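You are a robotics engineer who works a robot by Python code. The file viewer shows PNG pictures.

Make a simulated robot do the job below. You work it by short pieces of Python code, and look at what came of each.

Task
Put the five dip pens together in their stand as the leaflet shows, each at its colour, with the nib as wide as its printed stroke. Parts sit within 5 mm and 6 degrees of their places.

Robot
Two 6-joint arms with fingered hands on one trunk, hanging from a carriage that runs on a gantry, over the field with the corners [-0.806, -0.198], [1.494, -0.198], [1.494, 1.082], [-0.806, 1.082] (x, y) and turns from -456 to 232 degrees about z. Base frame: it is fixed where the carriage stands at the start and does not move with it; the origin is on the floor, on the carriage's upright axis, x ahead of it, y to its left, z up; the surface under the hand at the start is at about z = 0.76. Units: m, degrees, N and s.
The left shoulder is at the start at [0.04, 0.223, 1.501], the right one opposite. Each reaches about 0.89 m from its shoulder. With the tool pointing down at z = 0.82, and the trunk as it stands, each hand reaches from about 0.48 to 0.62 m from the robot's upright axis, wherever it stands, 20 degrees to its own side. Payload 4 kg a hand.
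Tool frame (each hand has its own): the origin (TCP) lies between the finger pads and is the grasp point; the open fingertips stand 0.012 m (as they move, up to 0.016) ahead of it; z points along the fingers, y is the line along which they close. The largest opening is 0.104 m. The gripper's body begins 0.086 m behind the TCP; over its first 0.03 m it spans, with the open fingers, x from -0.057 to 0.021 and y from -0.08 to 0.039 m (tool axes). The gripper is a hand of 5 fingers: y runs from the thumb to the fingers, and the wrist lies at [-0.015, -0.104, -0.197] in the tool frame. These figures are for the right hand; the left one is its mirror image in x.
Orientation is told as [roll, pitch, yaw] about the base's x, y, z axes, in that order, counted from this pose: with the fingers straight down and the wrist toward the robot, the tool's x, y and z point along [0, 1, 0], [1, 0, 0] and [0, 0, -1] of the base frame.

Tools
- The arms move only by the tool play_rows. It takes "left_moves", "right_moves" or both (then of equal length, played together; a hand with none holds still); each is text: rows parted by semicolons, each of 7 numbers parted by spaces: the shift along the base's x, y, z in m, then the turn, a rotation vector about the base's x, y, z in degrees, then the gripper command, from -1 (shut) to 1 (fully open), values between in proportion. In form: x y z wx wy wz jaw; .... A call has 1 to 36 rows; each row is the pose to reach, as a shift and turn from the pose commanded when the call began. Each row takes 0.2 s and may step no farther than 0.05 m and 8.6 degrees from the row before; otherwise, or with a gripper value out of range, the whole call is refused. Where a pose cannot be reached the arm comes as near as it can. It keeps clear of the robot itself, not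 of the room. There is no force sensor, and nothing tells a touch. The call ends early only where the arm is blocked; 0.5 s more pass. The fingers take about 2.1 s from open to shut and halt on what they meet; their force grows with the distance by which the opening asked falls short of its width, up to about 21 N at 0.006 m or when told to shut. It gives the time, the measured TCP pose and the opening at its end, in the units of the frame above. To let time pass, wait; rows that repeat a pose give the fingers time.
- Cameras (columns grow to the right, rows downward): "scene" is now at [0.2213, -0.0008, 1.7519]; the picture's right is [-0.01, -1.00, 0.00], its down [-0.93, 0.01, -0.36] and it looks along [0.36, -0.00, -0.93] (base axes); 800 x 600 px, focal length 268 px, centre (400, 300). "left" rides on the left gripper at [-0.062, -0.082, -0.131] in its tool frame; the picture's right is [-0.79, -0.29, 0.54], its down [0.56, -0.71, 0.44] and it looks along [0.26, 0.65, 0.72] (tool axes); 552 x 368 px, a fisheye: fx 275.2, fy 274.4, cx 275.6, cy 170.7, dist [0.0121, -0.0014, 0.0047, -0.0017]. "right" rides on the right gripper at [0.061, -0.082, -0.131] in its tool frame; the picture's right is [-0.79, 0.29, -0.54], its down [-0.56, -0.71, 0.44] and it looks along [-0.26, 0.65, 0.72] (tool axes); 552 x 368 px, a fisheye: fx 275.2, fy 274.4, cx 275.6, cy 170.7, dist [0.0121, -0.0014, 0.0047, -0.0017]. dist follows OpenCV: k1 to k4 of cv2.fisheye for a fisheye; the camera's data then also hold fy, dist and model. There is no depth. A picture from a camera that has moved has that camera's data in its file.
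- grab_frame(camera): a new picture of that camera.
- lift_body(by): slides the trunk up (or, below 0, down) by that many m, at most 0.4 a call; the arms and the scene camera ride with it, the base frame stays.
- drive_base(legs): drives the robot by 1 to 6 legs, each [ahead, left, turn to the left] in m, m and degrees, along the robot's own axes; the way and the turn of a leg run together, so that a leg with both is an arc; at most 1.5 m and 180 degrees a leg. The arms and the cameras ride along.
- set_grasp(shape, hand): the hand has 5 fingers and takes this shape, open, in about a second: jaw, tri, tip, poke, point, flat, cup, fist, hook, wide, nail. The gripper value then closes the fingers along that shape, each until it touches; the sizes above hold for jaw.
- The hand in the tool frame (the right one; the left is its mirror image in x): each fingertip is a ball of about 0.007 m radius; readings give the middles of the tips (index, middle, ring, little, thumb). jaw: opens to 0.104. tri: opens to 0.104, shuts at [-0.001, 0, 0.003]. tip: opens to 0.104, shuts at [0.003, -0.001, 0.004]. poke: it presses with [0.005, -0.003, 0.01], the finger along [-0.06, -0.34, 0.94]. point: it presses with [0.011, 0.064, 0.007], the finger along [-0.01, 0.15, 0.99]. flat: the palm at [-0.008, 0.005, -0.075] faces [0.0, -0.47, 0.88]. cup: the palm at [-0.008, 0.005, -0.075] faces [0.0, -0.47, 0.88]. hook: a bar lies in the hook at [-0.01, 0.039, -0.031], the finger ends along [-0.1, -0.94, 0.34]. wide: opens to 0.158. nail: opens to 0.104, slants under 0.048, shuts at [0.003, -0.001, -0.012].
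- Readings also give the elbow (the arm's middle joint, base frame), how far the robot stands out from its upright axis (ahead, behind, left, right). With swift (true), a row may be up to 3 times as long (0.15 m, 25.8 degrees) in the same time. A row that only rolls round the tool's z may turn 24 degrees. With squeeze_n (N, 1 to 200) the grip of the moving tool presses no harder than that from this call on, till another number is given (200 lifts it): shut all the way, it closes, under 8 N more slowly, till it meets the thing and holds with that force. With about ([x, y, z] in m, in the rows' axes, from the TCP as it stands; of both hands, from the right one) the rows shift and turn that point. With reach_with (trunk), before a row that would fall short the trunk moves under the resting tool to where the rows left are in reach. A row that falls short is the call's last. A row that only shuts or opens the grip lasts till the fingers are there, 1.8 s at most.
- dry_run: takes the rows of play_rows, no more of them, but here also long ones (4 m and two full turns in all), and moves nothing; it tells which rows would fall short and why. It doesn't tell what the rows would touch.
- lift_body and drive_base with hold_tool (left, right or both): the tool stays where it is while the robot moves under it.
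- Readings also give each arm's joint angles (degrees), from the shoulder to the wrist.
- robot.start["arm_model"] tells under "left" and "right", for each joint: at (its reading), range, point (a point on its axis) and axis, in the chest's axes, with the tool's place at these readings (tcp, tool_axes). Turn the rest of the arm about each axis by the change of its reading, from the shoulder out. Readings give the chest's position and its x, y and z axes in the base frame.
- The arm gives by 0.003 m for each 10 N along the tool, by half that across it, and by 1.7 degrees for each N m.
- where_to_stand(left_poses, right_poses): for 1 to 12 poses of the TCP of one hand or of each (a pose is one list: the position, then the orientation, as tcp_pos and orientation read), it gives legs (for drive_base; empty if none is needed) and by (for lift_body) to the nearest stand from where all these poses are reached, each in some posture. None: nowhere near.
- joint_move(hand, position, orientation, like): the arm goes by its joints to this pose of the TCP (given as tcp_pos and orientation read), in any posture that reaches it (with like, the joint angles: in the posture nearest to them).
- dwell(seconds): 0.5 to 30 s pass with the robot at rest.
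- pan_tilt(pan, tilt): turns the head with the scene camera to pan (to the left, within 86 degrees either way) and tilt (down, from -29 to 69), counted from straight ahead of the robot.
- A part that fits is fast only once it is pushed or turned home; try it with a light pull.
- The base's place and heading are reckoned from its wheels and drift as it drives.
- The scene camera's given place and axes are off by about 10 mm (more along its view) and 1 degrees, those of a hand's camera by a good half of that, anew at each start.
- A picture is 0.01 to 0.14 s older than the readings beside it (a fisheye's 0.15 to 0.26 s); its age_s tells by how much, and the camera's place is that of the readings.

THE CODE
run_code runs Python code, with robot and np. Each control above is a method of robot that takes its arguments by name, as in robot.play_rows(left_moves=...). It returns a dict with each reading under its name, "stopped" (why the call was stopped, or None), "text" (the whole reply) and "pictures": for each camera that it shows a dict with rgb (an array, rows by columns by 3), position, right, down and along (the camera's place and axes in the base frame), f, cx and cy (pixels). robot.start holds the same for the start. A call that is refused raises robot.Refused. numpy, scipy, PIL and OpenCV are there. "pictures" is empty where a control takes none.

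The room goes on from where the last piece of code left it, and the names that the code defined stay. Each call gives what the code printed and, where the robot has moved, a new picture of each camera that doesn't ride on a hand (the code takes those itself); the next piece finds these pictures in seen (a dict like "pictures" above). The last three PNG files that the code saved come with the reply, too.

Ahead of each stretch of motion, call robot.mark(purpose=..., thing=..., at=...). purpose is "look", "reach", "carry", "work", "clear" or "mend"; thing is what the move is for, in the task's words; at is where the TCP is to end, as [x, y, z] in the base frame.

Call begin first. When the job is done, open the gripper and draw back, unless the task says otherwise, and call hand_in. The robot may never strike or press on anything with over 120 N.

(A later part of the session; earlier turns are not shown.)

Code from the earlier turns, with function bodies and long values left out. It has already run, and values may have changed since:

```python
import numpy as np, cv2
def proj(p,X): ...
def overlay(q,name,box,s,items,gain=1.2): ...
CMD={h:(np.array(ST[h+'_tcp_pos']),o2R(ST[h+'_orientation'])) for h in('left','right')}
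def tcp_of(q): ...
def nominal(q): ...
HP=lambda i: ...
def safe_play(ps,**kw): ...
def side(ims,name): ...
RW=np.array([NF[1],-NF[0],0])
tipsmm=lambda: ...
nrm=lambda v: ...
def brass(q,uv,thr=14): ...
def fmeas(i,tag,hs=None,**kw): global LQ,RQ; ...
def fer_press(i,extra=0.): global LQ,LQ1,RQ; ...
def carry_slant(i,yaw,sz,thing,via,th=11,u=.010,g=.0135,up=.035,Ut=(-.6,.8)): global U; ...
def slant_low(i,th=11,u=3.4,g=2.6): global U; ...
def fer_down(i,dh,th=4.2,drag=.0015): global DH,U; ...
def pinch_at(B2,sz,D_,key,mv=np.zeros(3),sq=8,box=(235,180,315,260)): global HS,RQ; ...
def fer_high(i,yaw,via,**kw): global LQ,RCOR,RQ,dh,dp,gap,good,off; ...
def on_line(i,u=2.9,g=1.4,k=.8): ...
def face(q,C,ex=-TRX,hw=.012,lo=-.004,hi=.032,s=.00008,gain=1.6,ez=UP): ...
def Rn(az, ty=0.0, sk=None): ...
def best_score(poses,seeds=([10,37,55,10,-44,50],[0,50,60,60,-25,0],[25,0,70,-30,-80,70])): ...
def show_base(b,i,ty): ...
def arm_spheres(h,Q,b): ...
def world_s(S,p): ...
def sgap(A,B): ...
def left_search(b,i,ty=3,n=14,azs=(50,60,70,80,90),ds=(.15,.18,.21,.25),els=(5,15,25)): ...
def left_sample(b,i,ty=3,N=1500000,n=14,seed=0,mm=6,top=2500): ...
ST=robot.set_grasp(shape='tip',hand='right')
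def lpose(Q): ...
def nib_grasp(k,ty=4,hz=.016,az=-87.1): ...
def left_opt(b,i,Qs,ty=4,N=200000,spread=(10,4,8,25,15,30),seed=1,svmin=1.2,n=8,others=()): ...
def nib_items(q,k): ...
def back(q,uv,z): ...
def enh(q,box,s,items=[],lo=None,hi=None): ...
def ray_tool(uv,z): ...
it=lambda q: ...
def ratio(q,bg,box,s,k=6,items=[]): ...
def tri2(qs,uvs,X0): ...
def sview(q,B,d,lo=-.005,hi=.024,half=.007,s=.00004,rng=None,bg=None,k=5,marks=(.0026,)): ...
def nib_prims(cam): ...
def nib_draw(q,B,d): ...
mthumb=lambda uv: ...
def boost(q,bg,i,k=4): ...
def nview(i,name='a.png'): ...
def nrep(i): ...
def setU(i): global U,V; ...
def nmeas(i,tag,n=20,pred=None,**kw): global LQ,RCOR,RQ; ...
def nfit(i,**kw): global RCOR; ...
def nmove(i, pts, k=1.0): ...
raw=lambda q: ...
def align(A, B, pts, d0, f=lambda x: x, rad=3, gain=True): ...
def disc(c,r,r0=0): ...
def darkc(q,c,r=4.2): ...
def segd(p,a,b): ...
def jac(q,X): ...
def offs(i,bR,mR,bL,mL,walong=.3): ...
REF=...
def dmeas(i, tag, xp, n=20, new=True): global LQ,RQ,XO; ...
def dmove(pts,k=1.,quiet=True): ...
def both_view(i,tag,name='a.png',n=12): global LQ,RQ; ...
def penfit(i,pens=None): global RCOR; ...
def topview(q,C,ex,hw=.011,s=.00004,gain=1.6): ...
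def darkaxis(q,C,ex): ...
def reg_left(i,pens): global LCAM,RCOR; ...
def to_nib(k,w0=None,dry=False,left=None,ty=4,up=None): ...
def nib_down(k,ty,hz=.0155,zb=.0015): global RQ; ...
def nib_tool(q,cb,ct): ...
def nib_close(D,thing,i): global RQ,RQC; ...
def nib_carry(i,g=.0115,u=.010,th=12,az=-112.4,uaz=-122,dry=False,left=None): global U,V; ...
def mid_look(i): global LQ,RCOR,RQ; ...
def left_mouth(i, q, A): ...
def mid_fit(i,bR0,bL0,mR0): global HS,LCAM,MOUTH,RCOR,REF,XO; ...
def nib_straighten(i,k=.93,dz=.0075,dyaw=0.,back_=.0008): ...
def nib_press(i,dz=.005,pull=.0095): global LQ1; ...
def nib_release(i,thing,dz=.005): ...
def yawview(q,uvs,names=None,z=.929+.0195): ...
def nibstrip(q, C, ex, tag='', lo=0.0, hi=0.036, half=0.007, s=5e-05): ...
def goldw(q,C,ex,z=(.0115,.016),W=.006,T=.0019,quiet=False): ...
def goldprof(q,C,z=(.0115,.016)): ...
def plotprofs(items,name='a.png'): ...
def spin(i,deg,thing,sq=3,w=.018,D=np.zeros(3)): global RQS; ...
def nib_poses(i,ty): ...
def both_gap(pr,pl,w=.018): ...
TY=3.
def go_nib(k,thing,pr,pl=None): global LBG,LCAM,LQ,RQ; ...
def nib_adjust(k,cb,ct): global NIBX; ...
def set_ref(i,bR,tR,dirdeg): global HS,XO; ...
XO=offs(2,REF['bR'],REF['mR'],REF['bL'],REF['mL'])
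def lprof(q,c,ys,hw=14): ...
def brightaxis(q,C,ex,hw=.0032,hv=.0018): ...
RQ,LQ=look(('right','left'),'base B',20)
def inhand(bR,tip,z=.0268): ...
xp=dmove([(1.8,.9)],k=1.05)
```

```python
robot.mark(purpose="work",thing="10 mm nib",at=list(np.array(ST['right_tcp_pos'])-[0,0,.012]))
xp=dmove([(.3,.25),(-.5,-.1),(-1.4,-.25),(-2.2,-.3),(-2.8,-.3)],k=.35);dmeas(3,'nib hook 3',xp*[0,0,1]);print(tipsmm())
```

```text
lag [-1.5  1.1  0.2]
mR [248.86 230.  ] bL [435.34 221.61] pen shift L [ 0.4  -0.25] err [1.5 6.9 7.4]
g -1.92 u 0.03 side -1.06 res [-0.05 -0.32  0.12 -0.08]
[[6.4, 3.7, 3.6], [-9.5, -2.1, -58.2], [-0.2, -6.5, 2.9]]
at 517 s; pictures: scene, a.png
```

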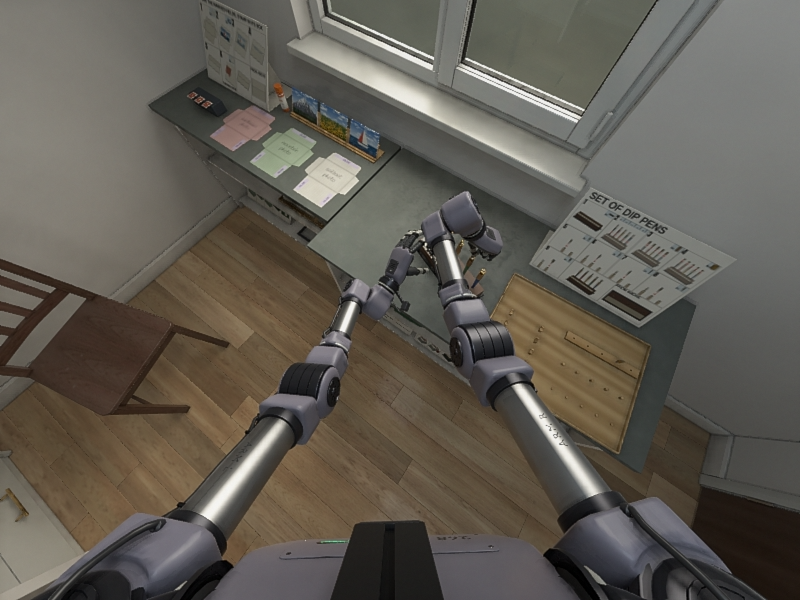

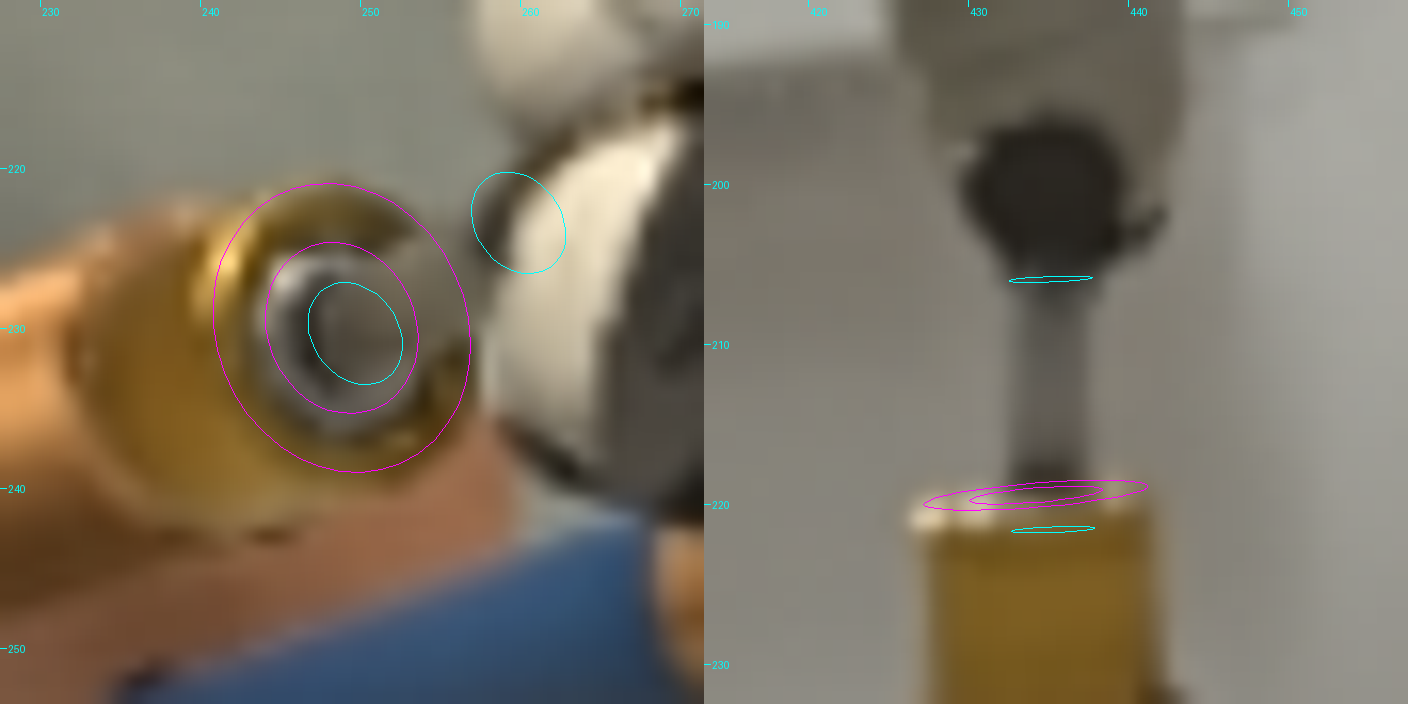

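```python
xp=dmove([(-2.9,0),(-3.9,0)],k=.4);dmeas(3,'nib hook 3',xp*[0,0,1]);print(tipsmm())
```

```text
lag [ 1.2 -1.3 -0.2]
mR [250.69 229.56] bL [434.8  224.03] pen shift L [ 0.2  -0.28] err [1.3 6.6 8.2]
g -4.07 u 0.14 side -0.68 res [-0.06 -0.41  0.15 -0.1 ]
[[6.4, 3.7, 3.6], [-9.5, -2.1, -58.2], [-0.2, -6.5, 2.9]]
at 518 s; pictures: scene, a.png
```

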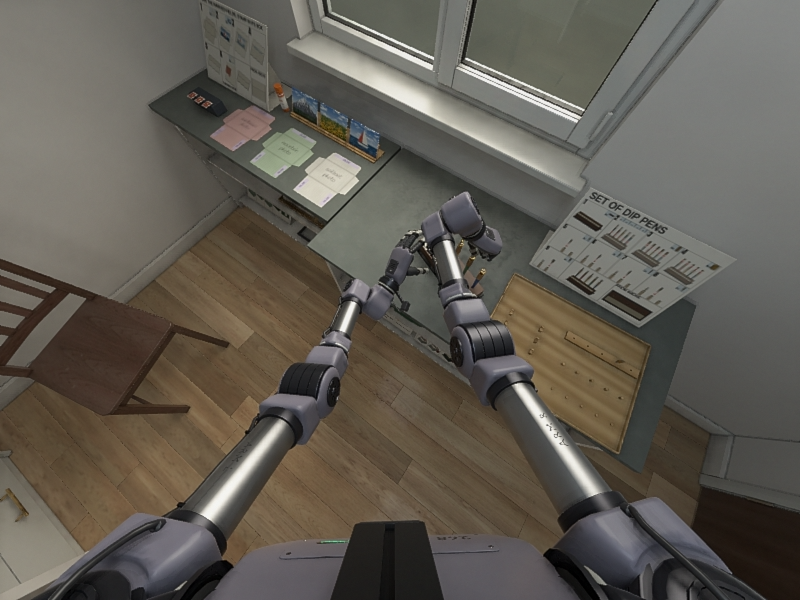

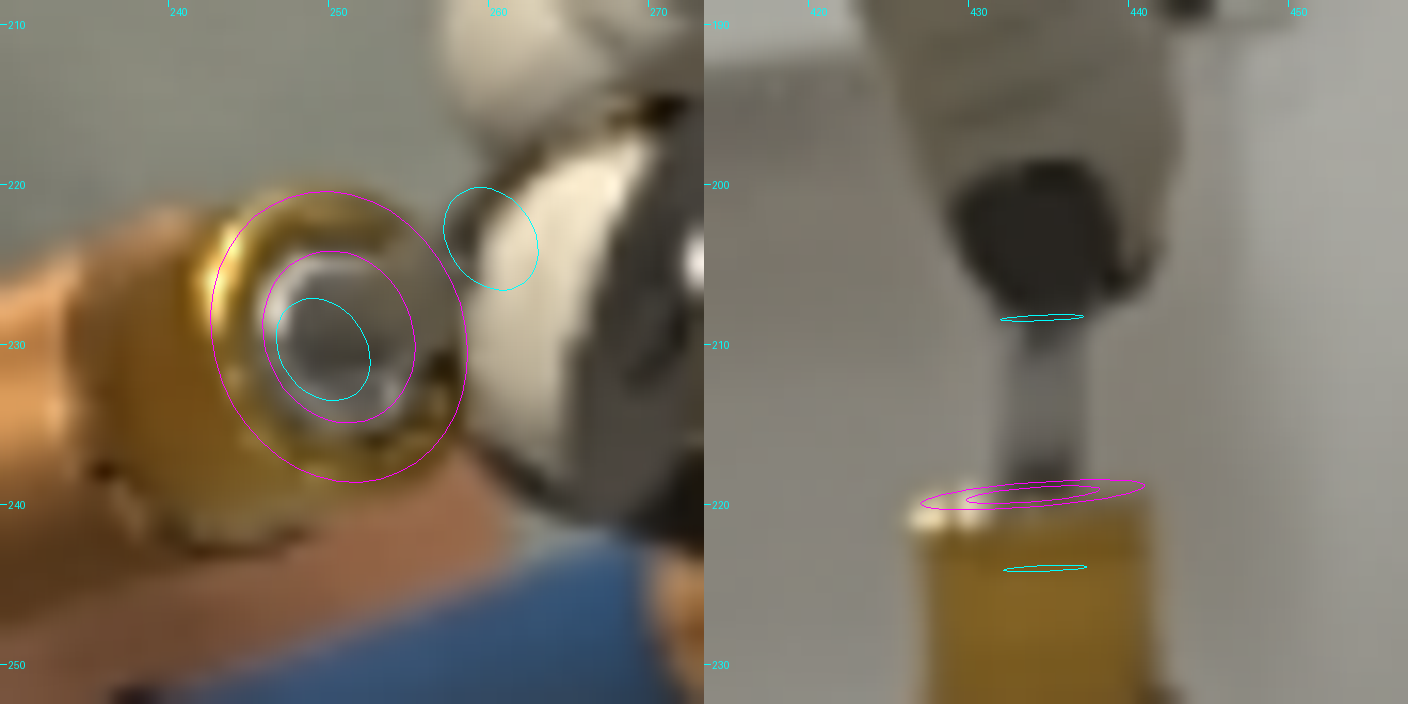

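```python
nib_straighten(3,k=.95,dz=.0068,back_=.0003);nominal(RQ)
side([overlay(RQ,None,(262,195,298,228),20,[],1.6),topview(RQ,back(RQ,np.array([284.5,206.5]),.961),RW)[0]],'b.png')
```

```text
[ 43.7 -12.9  37.  -51.8 -88.2  98.5   0.    9.9   5.8  -1. ] 38.0
lag [1.2 0.7 1.1] [[6.4, 3.7, 3.6], [-9.5, -2.1, -58.2], [1.6, -8.4, 2.0]] [0.4073, -0.1658, 0.9459] [-1.3, -6.0, -137.5]
at 519 s; pictures: scene, a.png, b.png
```

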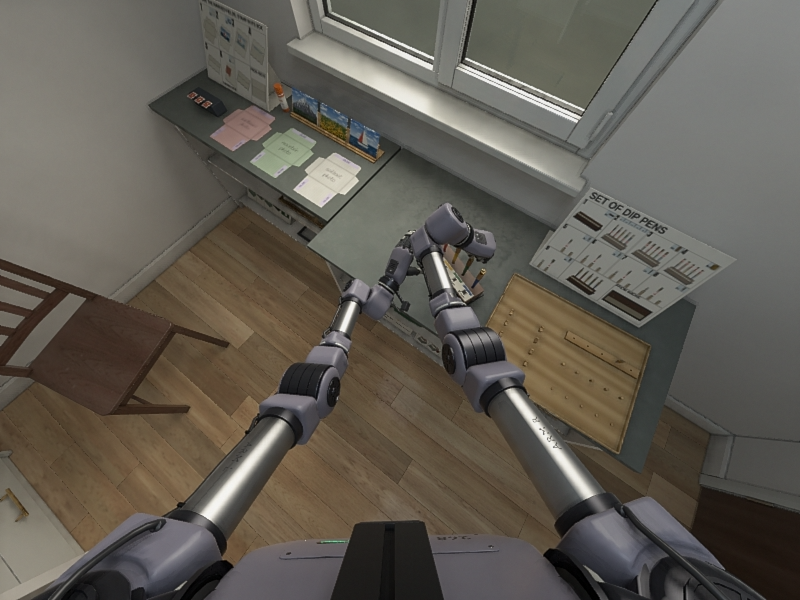

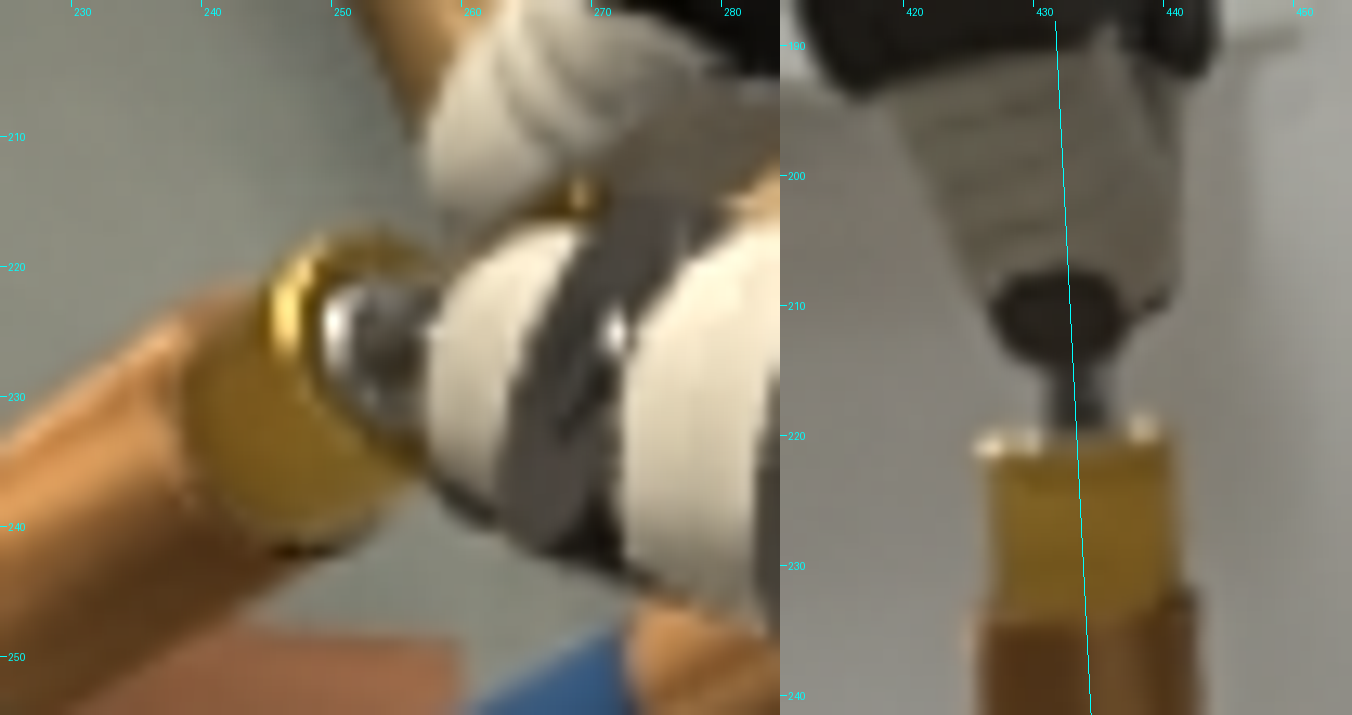

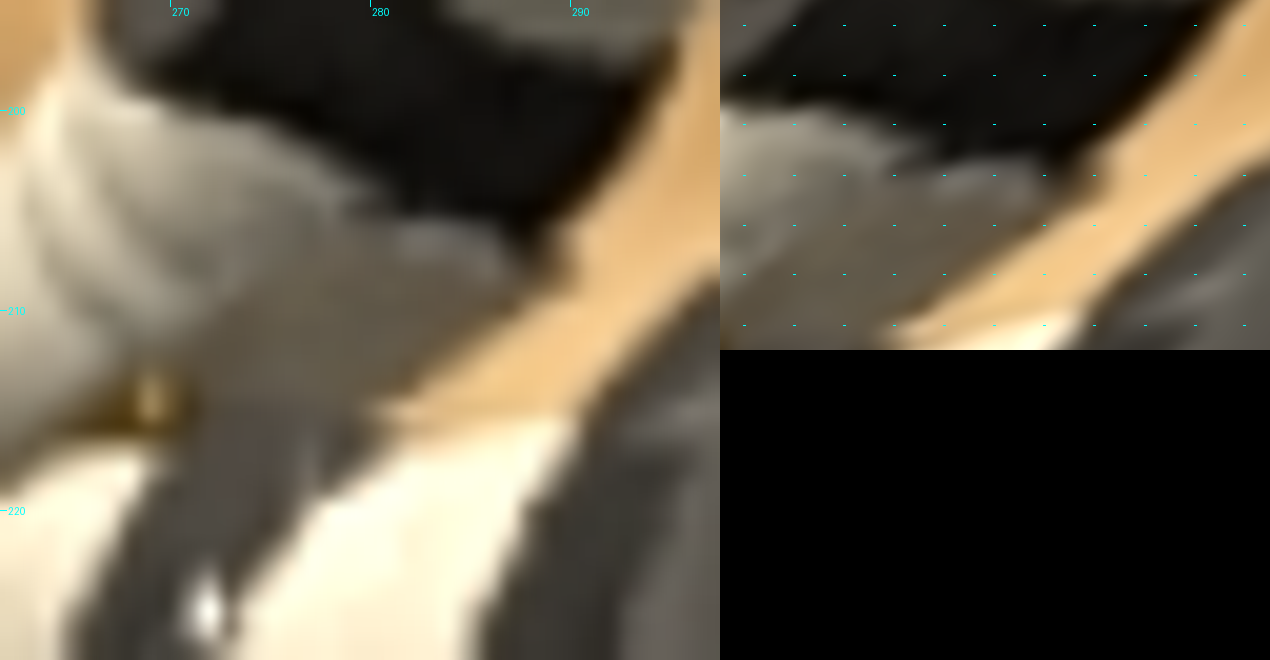

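```python
nib_press(3,dz=.0052)
```

```text
pressed, lag [-0.6 -0.8  4.2] [0.4067, -0.1661, 0.945]
[[6.4, 3.7, 3.6], [-9.5, -2.1, -58.2], [0.5, -7.7, 3.3]] [0.4065, -0.1667, 0.9494]
at 522 s; pictures: scene, b.png, a.png
```

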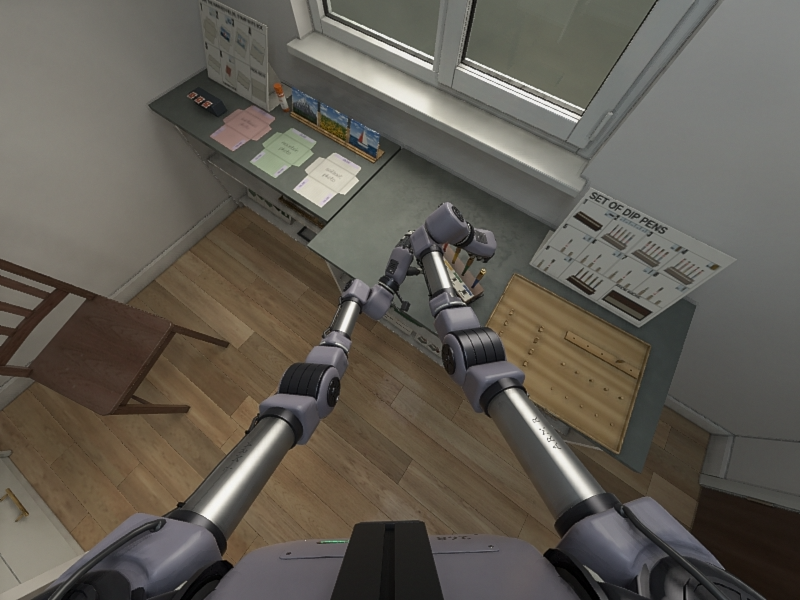

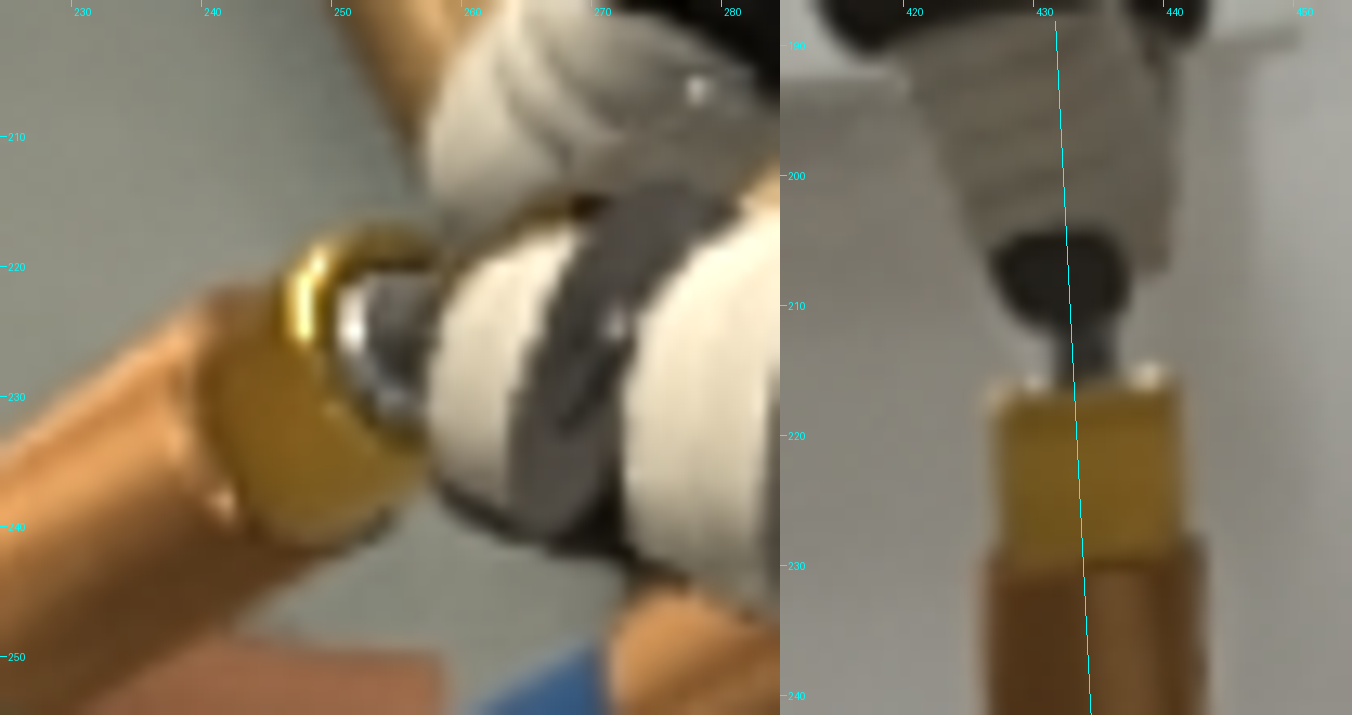

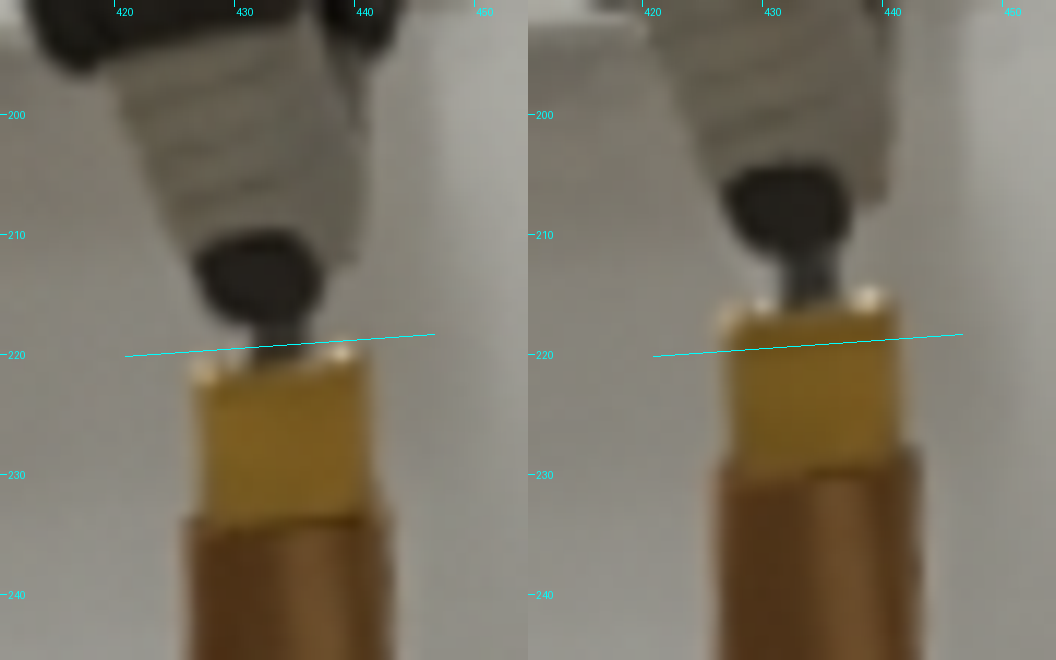

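```python
nib_release(3,"10 mm nib",dz=.0042);RQN21=RQ
cs=[proj(RQ,HP(k)+[0,0,.142])[0].astype(int) for k in(2,1)];print(cs)
side([overlay(RQ,None,(245,195,298,238),12,[],1.5)]+[overlay(RQ,None,(c[0]-20,c[1]-17,c[0]+20,c[1]+23),12,[],1.5) for c in cs],'a.png')
```

```text
[[7.1, 15.3, 3.8], [-9.9, -3.9, -48.8], [0.0, -18.1, 2.2]]
[[190.5659 196.573 ]]
[array([190, 196]), array([ 88, 174])]
at 524 s; pictures: scene, b.png, a.png
```

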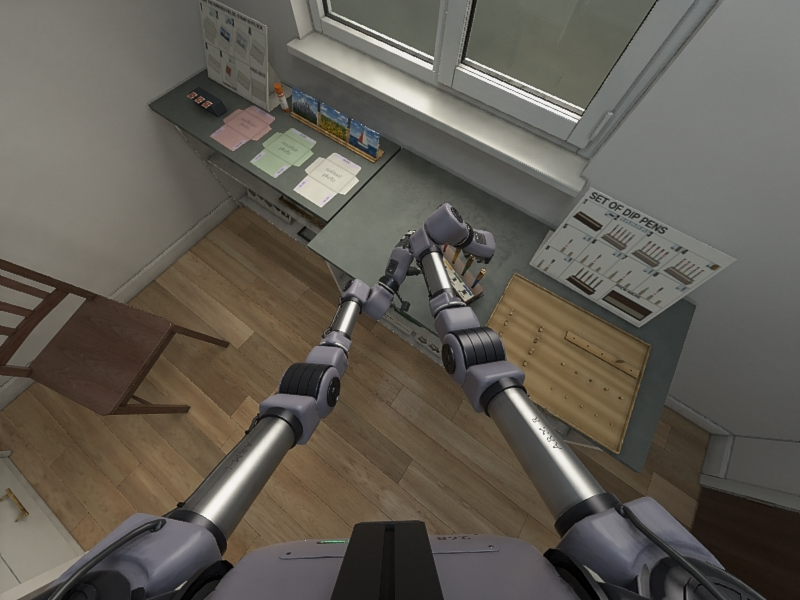

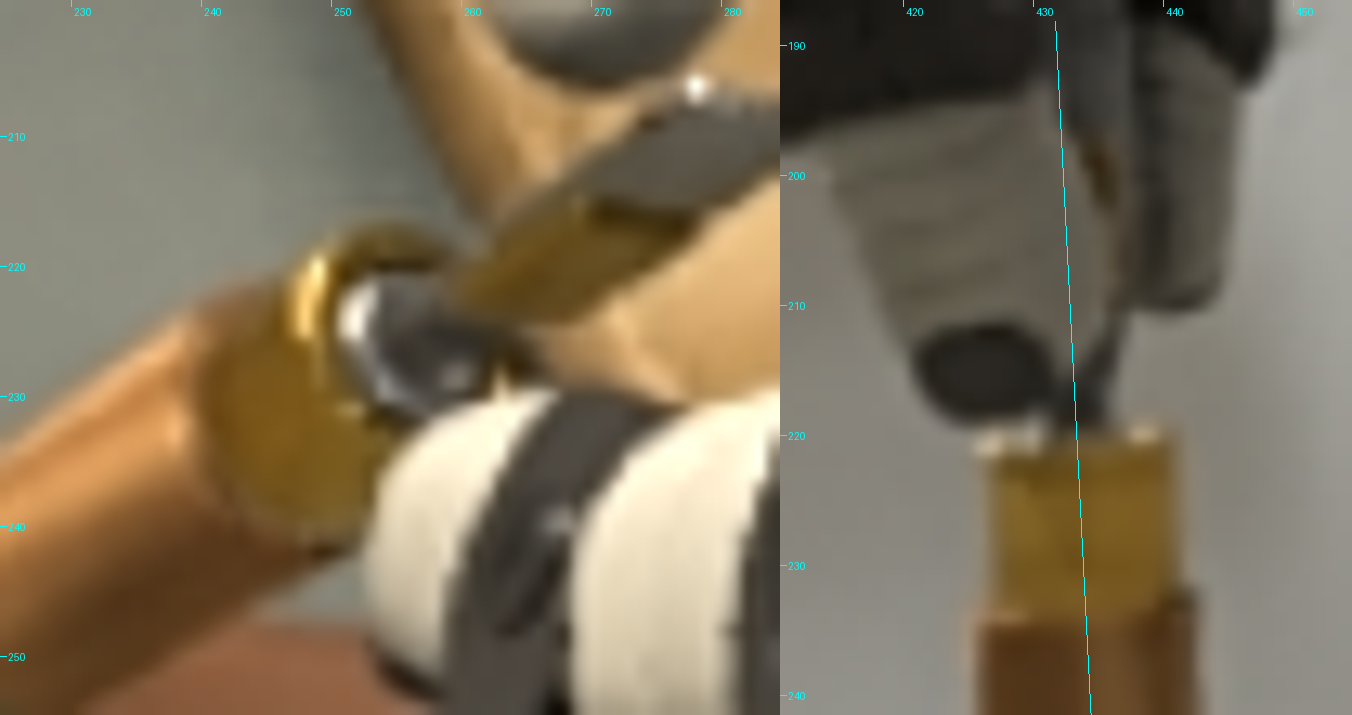

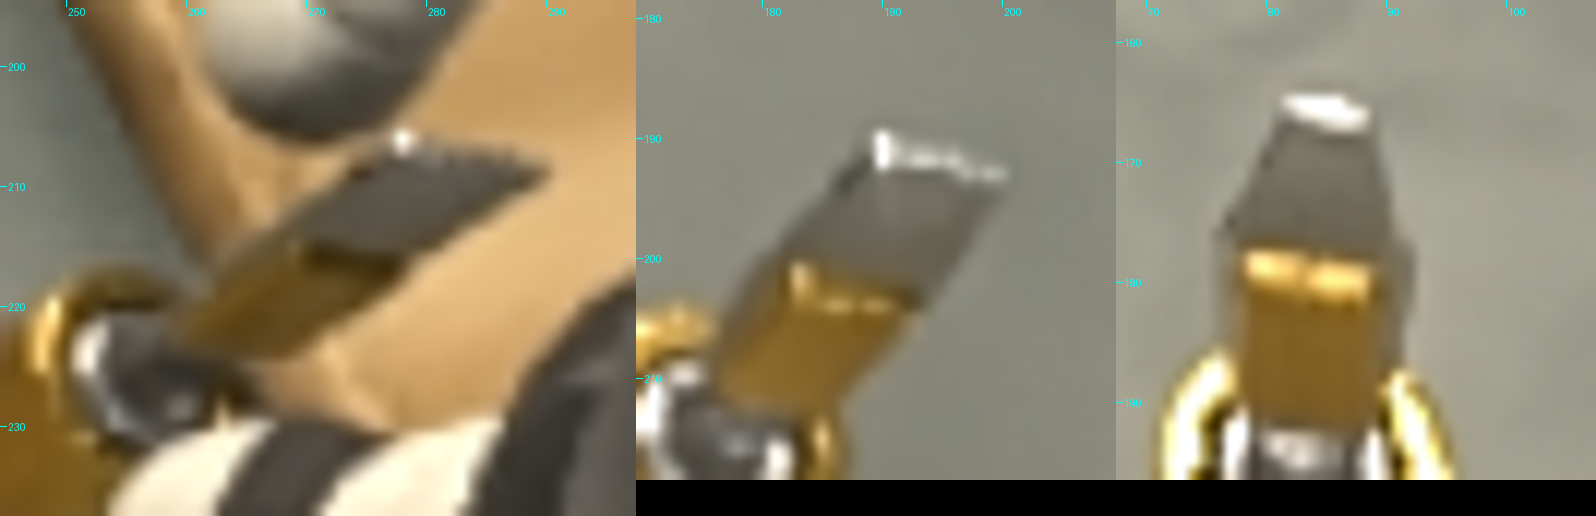

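```python
tv=lambda uv,z:topview(RQ,back(RQ,np.array(uv,float),z),RW)[0]
side([tv((284,207.3),.960),tv((194.5,191.8),.960),tv((83.5,179.3),.9485)],'b.png');print(brightaxis(RQ,back(RQ,np.array([83.5,179.3]),.9485),RW,hw=.0026),brightaxis(RQ,back(RQ,np.array([195,192.]),.960),RW,hw=.0026,hv=.0012))
```

```text
3.1 5.9
at 524 s; pictures: b.png
```

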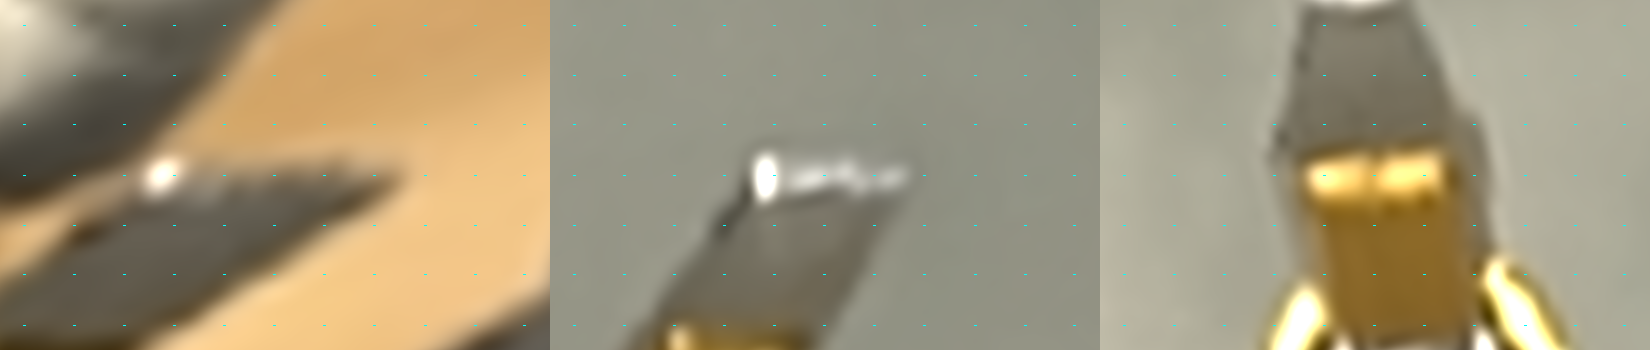

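```python
EO=np.array([.004,.001,-.003]);pr=to_nib(3,ty=TY,up=.044);print(np.array([p[0] for p in pr[:4]]).round(4),CMD['right'][0]);go_nib(3,"15 mm nib",pr)
```

```text
[ -1.   9.  37.  52.  83. 120. 140. 158. 175. 200. 231. 266. 304. 343. 370. 384. 389.]
n 17 pens -1.0 left hand 58 margin 9.0 sv 6.1 maxdq 9.0 end [-10.  46.  62.  13. -38.  63.]
[[ 0.4016 -0.1656  0.9616]
 [ 0.3901 -0.1682  0.9866]
 [ 0.3487 -0.1787  0.9841]
 [ 0.3072 -0.1894  0.9757]] [ 0.4022 -0.1649  0.9485]
right n 17 t 527.7 pos [-0.1612, -0.2103, 0.827] err mm [ 3.3  1.7 -1.5] deg [-0.46 -0.04  0.27] w 0.0163 q [-10.6, 46.0, 0.0, 62.7, 12.0, -37.7, 64.4] chest [0.2331, 0.4878, 1.389]
[[7.0, 13.5, 4.1], [-9.8, -4.3, -46.6], [0.5, -14.9, 3.0]]
at 528 s; pictures: scene, a.png
```

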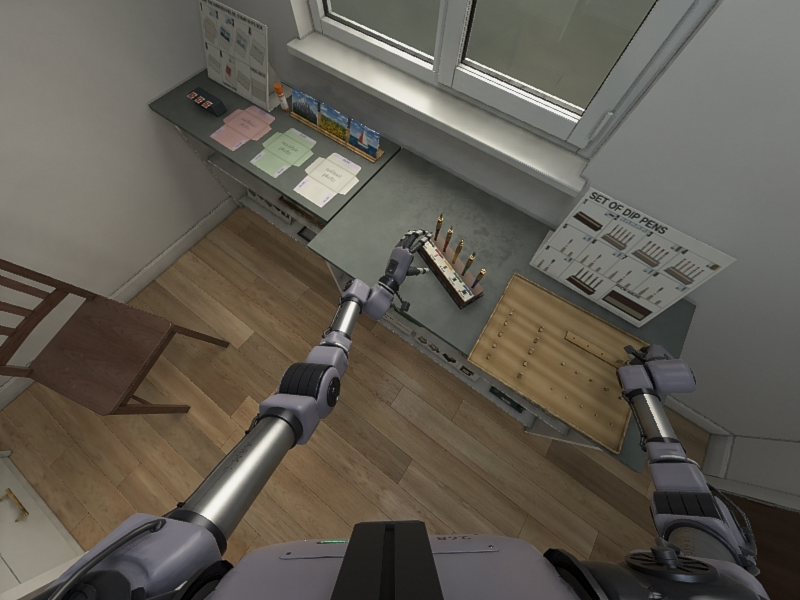

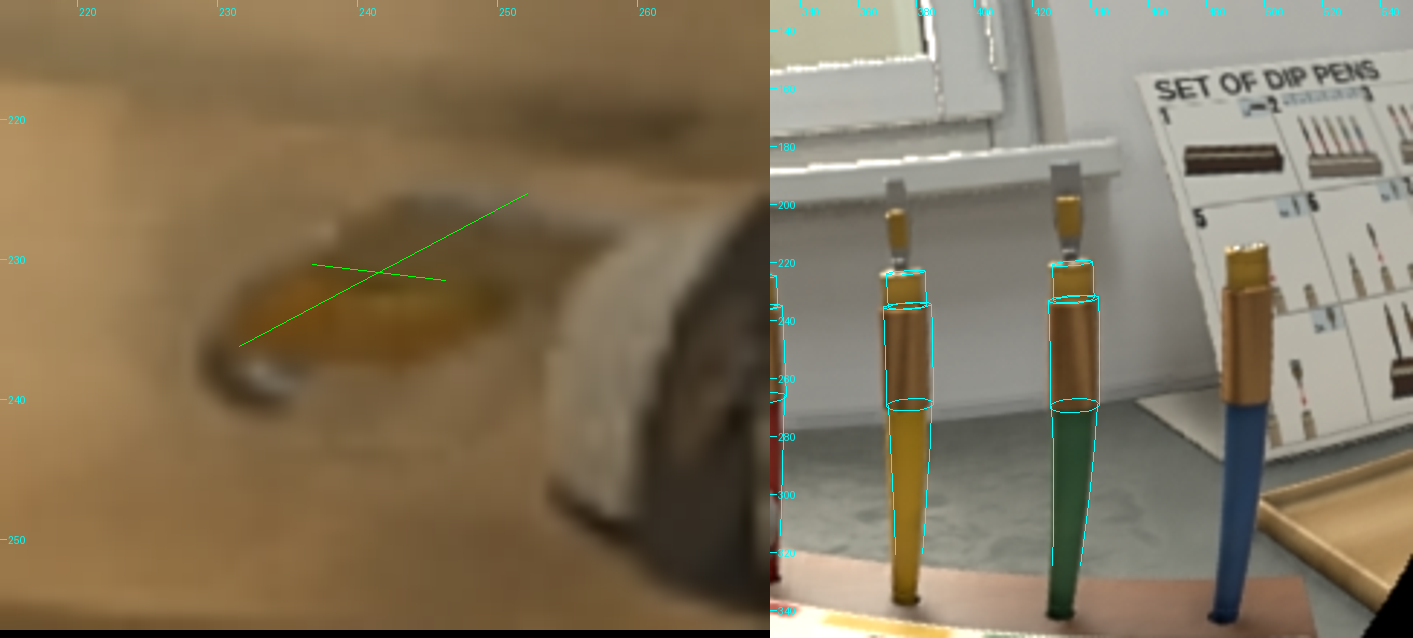

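```python
nib_adjust(3,(232.4,237.3),(252.9,226.7));PINCH=np.array([.0038,-.0016,.0035]);nib_down(3,TY,zb=.0013)
```

```text
[-0.1804  1.0623  1.    ] [-0.5511  0.9224 31.    ]
tray clear 4.9
[ -3.6  41.8  52.7  10.9 -33.9  58.8   0.   37.7   5.5  -1. ]
right n 6 t 529.7 pos [-0.159, -0.2103, 0.7944] err mm [ 4.7  0.8 -3. ] deg [-0.68 -0.28  0.55] w 0.0163 q [-4.0, 41.4, 0.0, 52.4, 10.0, -32.6, 59.7] chest [0.2332, 0.4878, 1.389]
[[7.0, 13.5, 4.1], [-9.8, -4.3, -46.6], [0.5, -14.9, 3.0]] [ 1.7 -1.5  3.9]
at 530 s; pictures: scene, a.png
```

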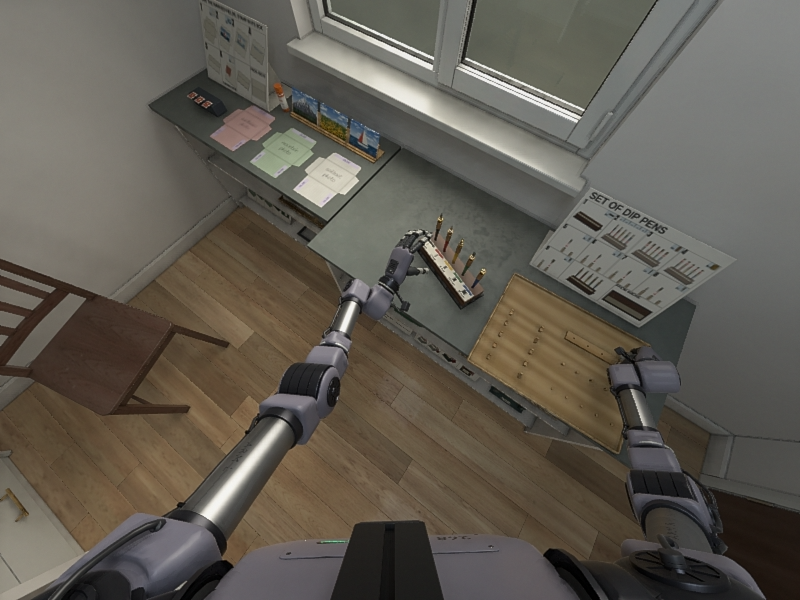

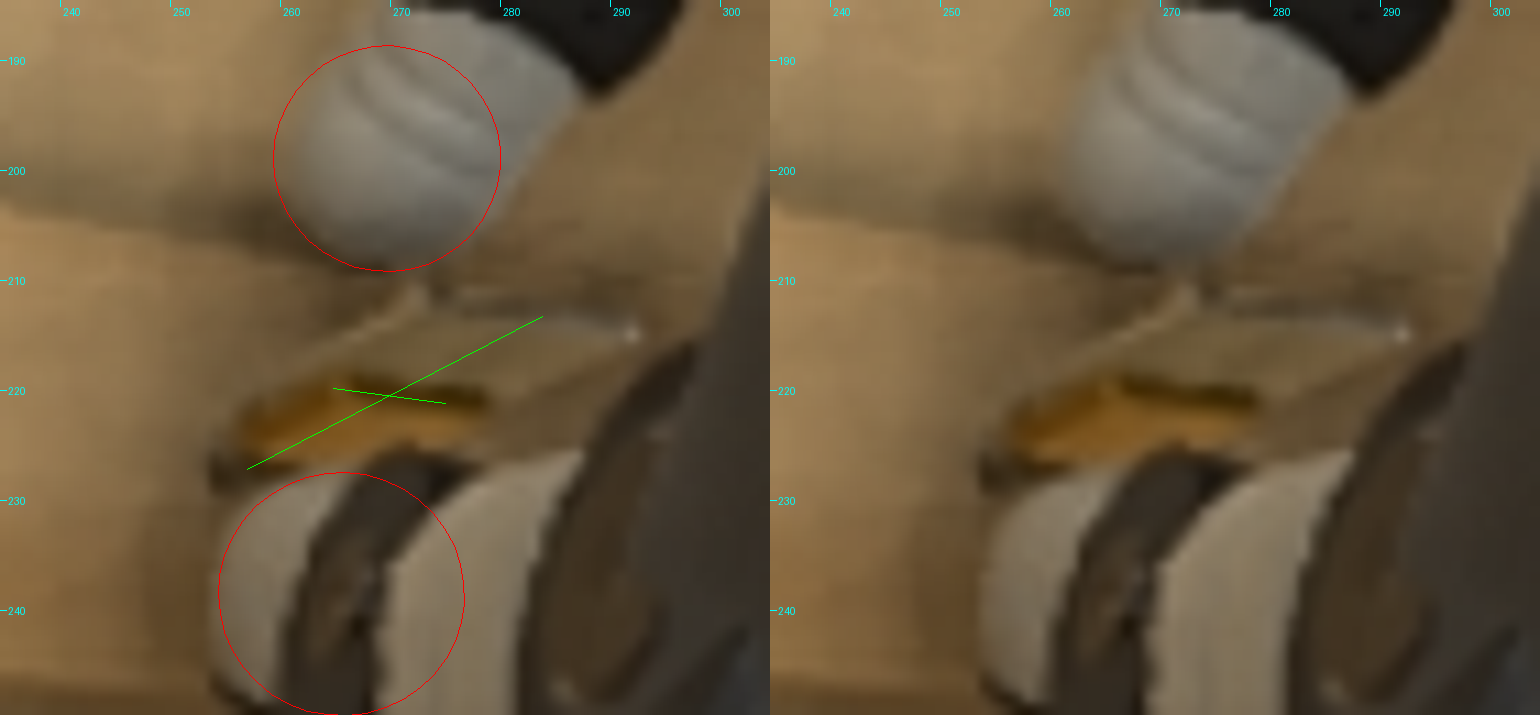

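```python
C=nib_tool(RQ,(256.7,227.2),(282.8,213.2));P,R=tcp_of(RQ);D=C-(P+R@np.array([.0039,-.0018,.0036]));print(D*1000);RQR3=RQ
nib_close(D*[.9,.8,0]+[0,0,.0006],"15 mm nib",4)
```

```text
nib in tool [ 2.4 -2.1  3.9] lean [-0.2 -0.6]
[-1.323   0.8445 -0.2065]
[[6.3, 5.9, 4.3], [-10.2, -4.4, -53.5], [-1.2, -6.1, 2.3]] [-0.1593, -0.2105, 0.7957]
[[5.8, 7.0, 3.9], [-9.7, -3.7, -54.6], [0.3, -6.1, 3.8]]
at 534 s; pictures: scene, a.png
```

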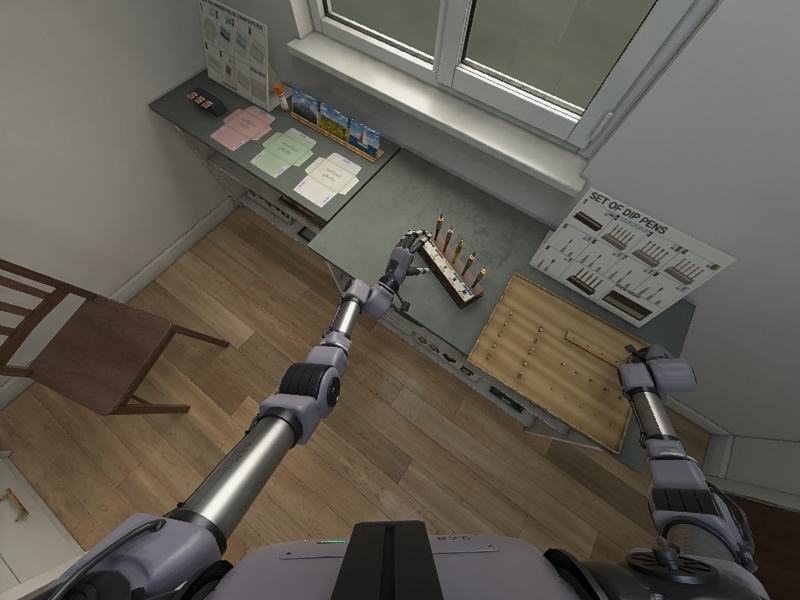

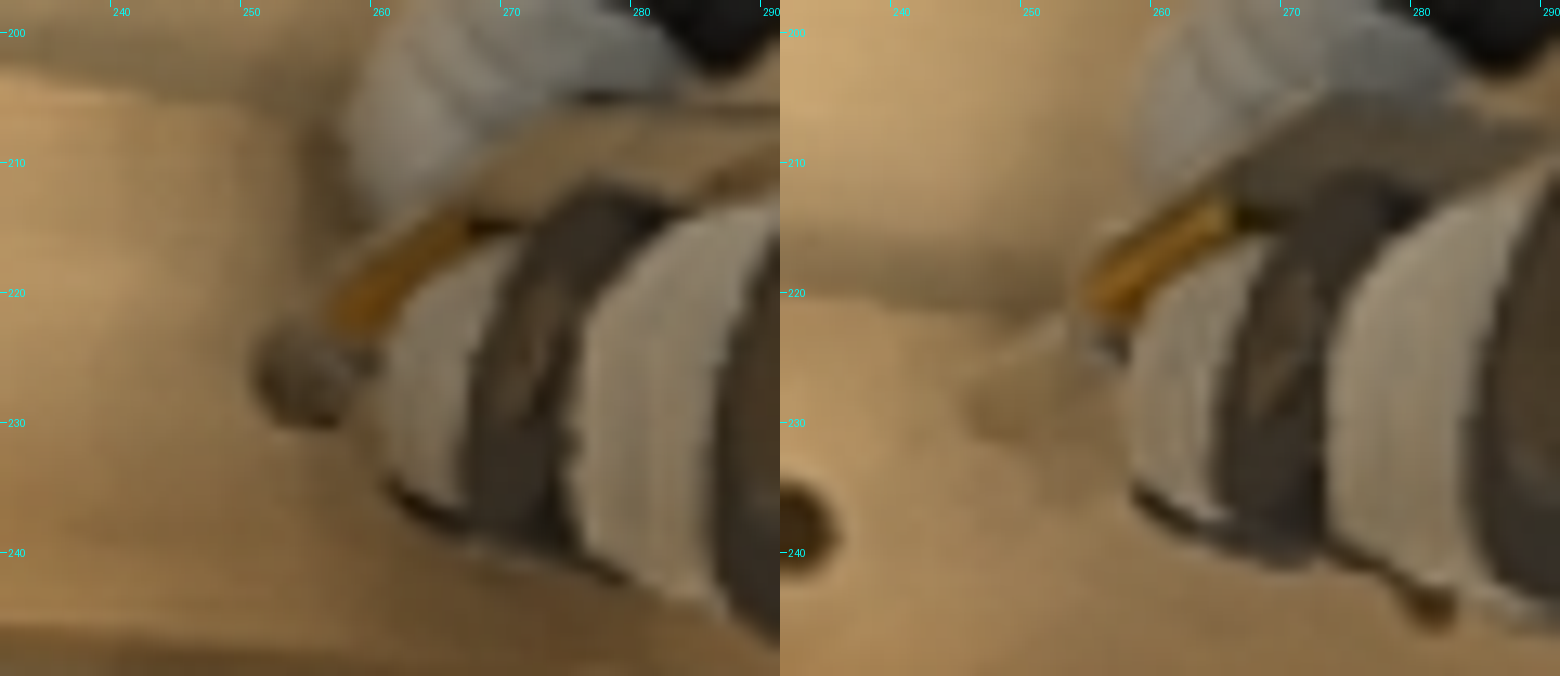

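```python
HS=inhand((248.6,228.6),(282.7,206),z=.0285);HS=(HS[0],nrm(HS[1]+[0,.015,0]))
ps=nib_carry(4,u=.010,th=9,uaz=-110);safe_play(ps);mid_look(4)
```

```text
[ 4.4975 -1.382  28.5   ] [  4.0262   1.9712 -13.    ] [-0.6  4.6]
[383. 366. 342. 309. 275. 242. 213. 188. 170. 154. 143. 116.  87.  53.  32.  18.  12.]
n 17 pens 12.0 left hand 98 margin 9.0 sv 6.5 maxdq 9.0 end [ 35. -10.  62. -44. -99.  82.]
margins [50. 55. 57. 50. 44. 38. 34. 31. 28. 25. 21. 18. 15. 12. 10.  9.  9.] arm gap 98
final [ 33.  -10.4  59.2 -46.7 -93.4  87.1   0.    8.3   9.1  -1. ]
right n 17 t 537.8 pos [0.3569, -0.1381, 0.969] err mm [ 2.4  1.2 -3.1] deg [-0.08  0.18  0.25] w 0.0 q [35.1, -10.6, 0.0, 61.1, -44.0, -98.9, 82.7] chest [0.233, 0.4879, 1.389]
[[5.8, 6.0, 3.6], [-9.3, -3.2, -55.2], [0.2, -5.7, 2.5]]
at 538 s; pictures: scene, a.png, b.png
```

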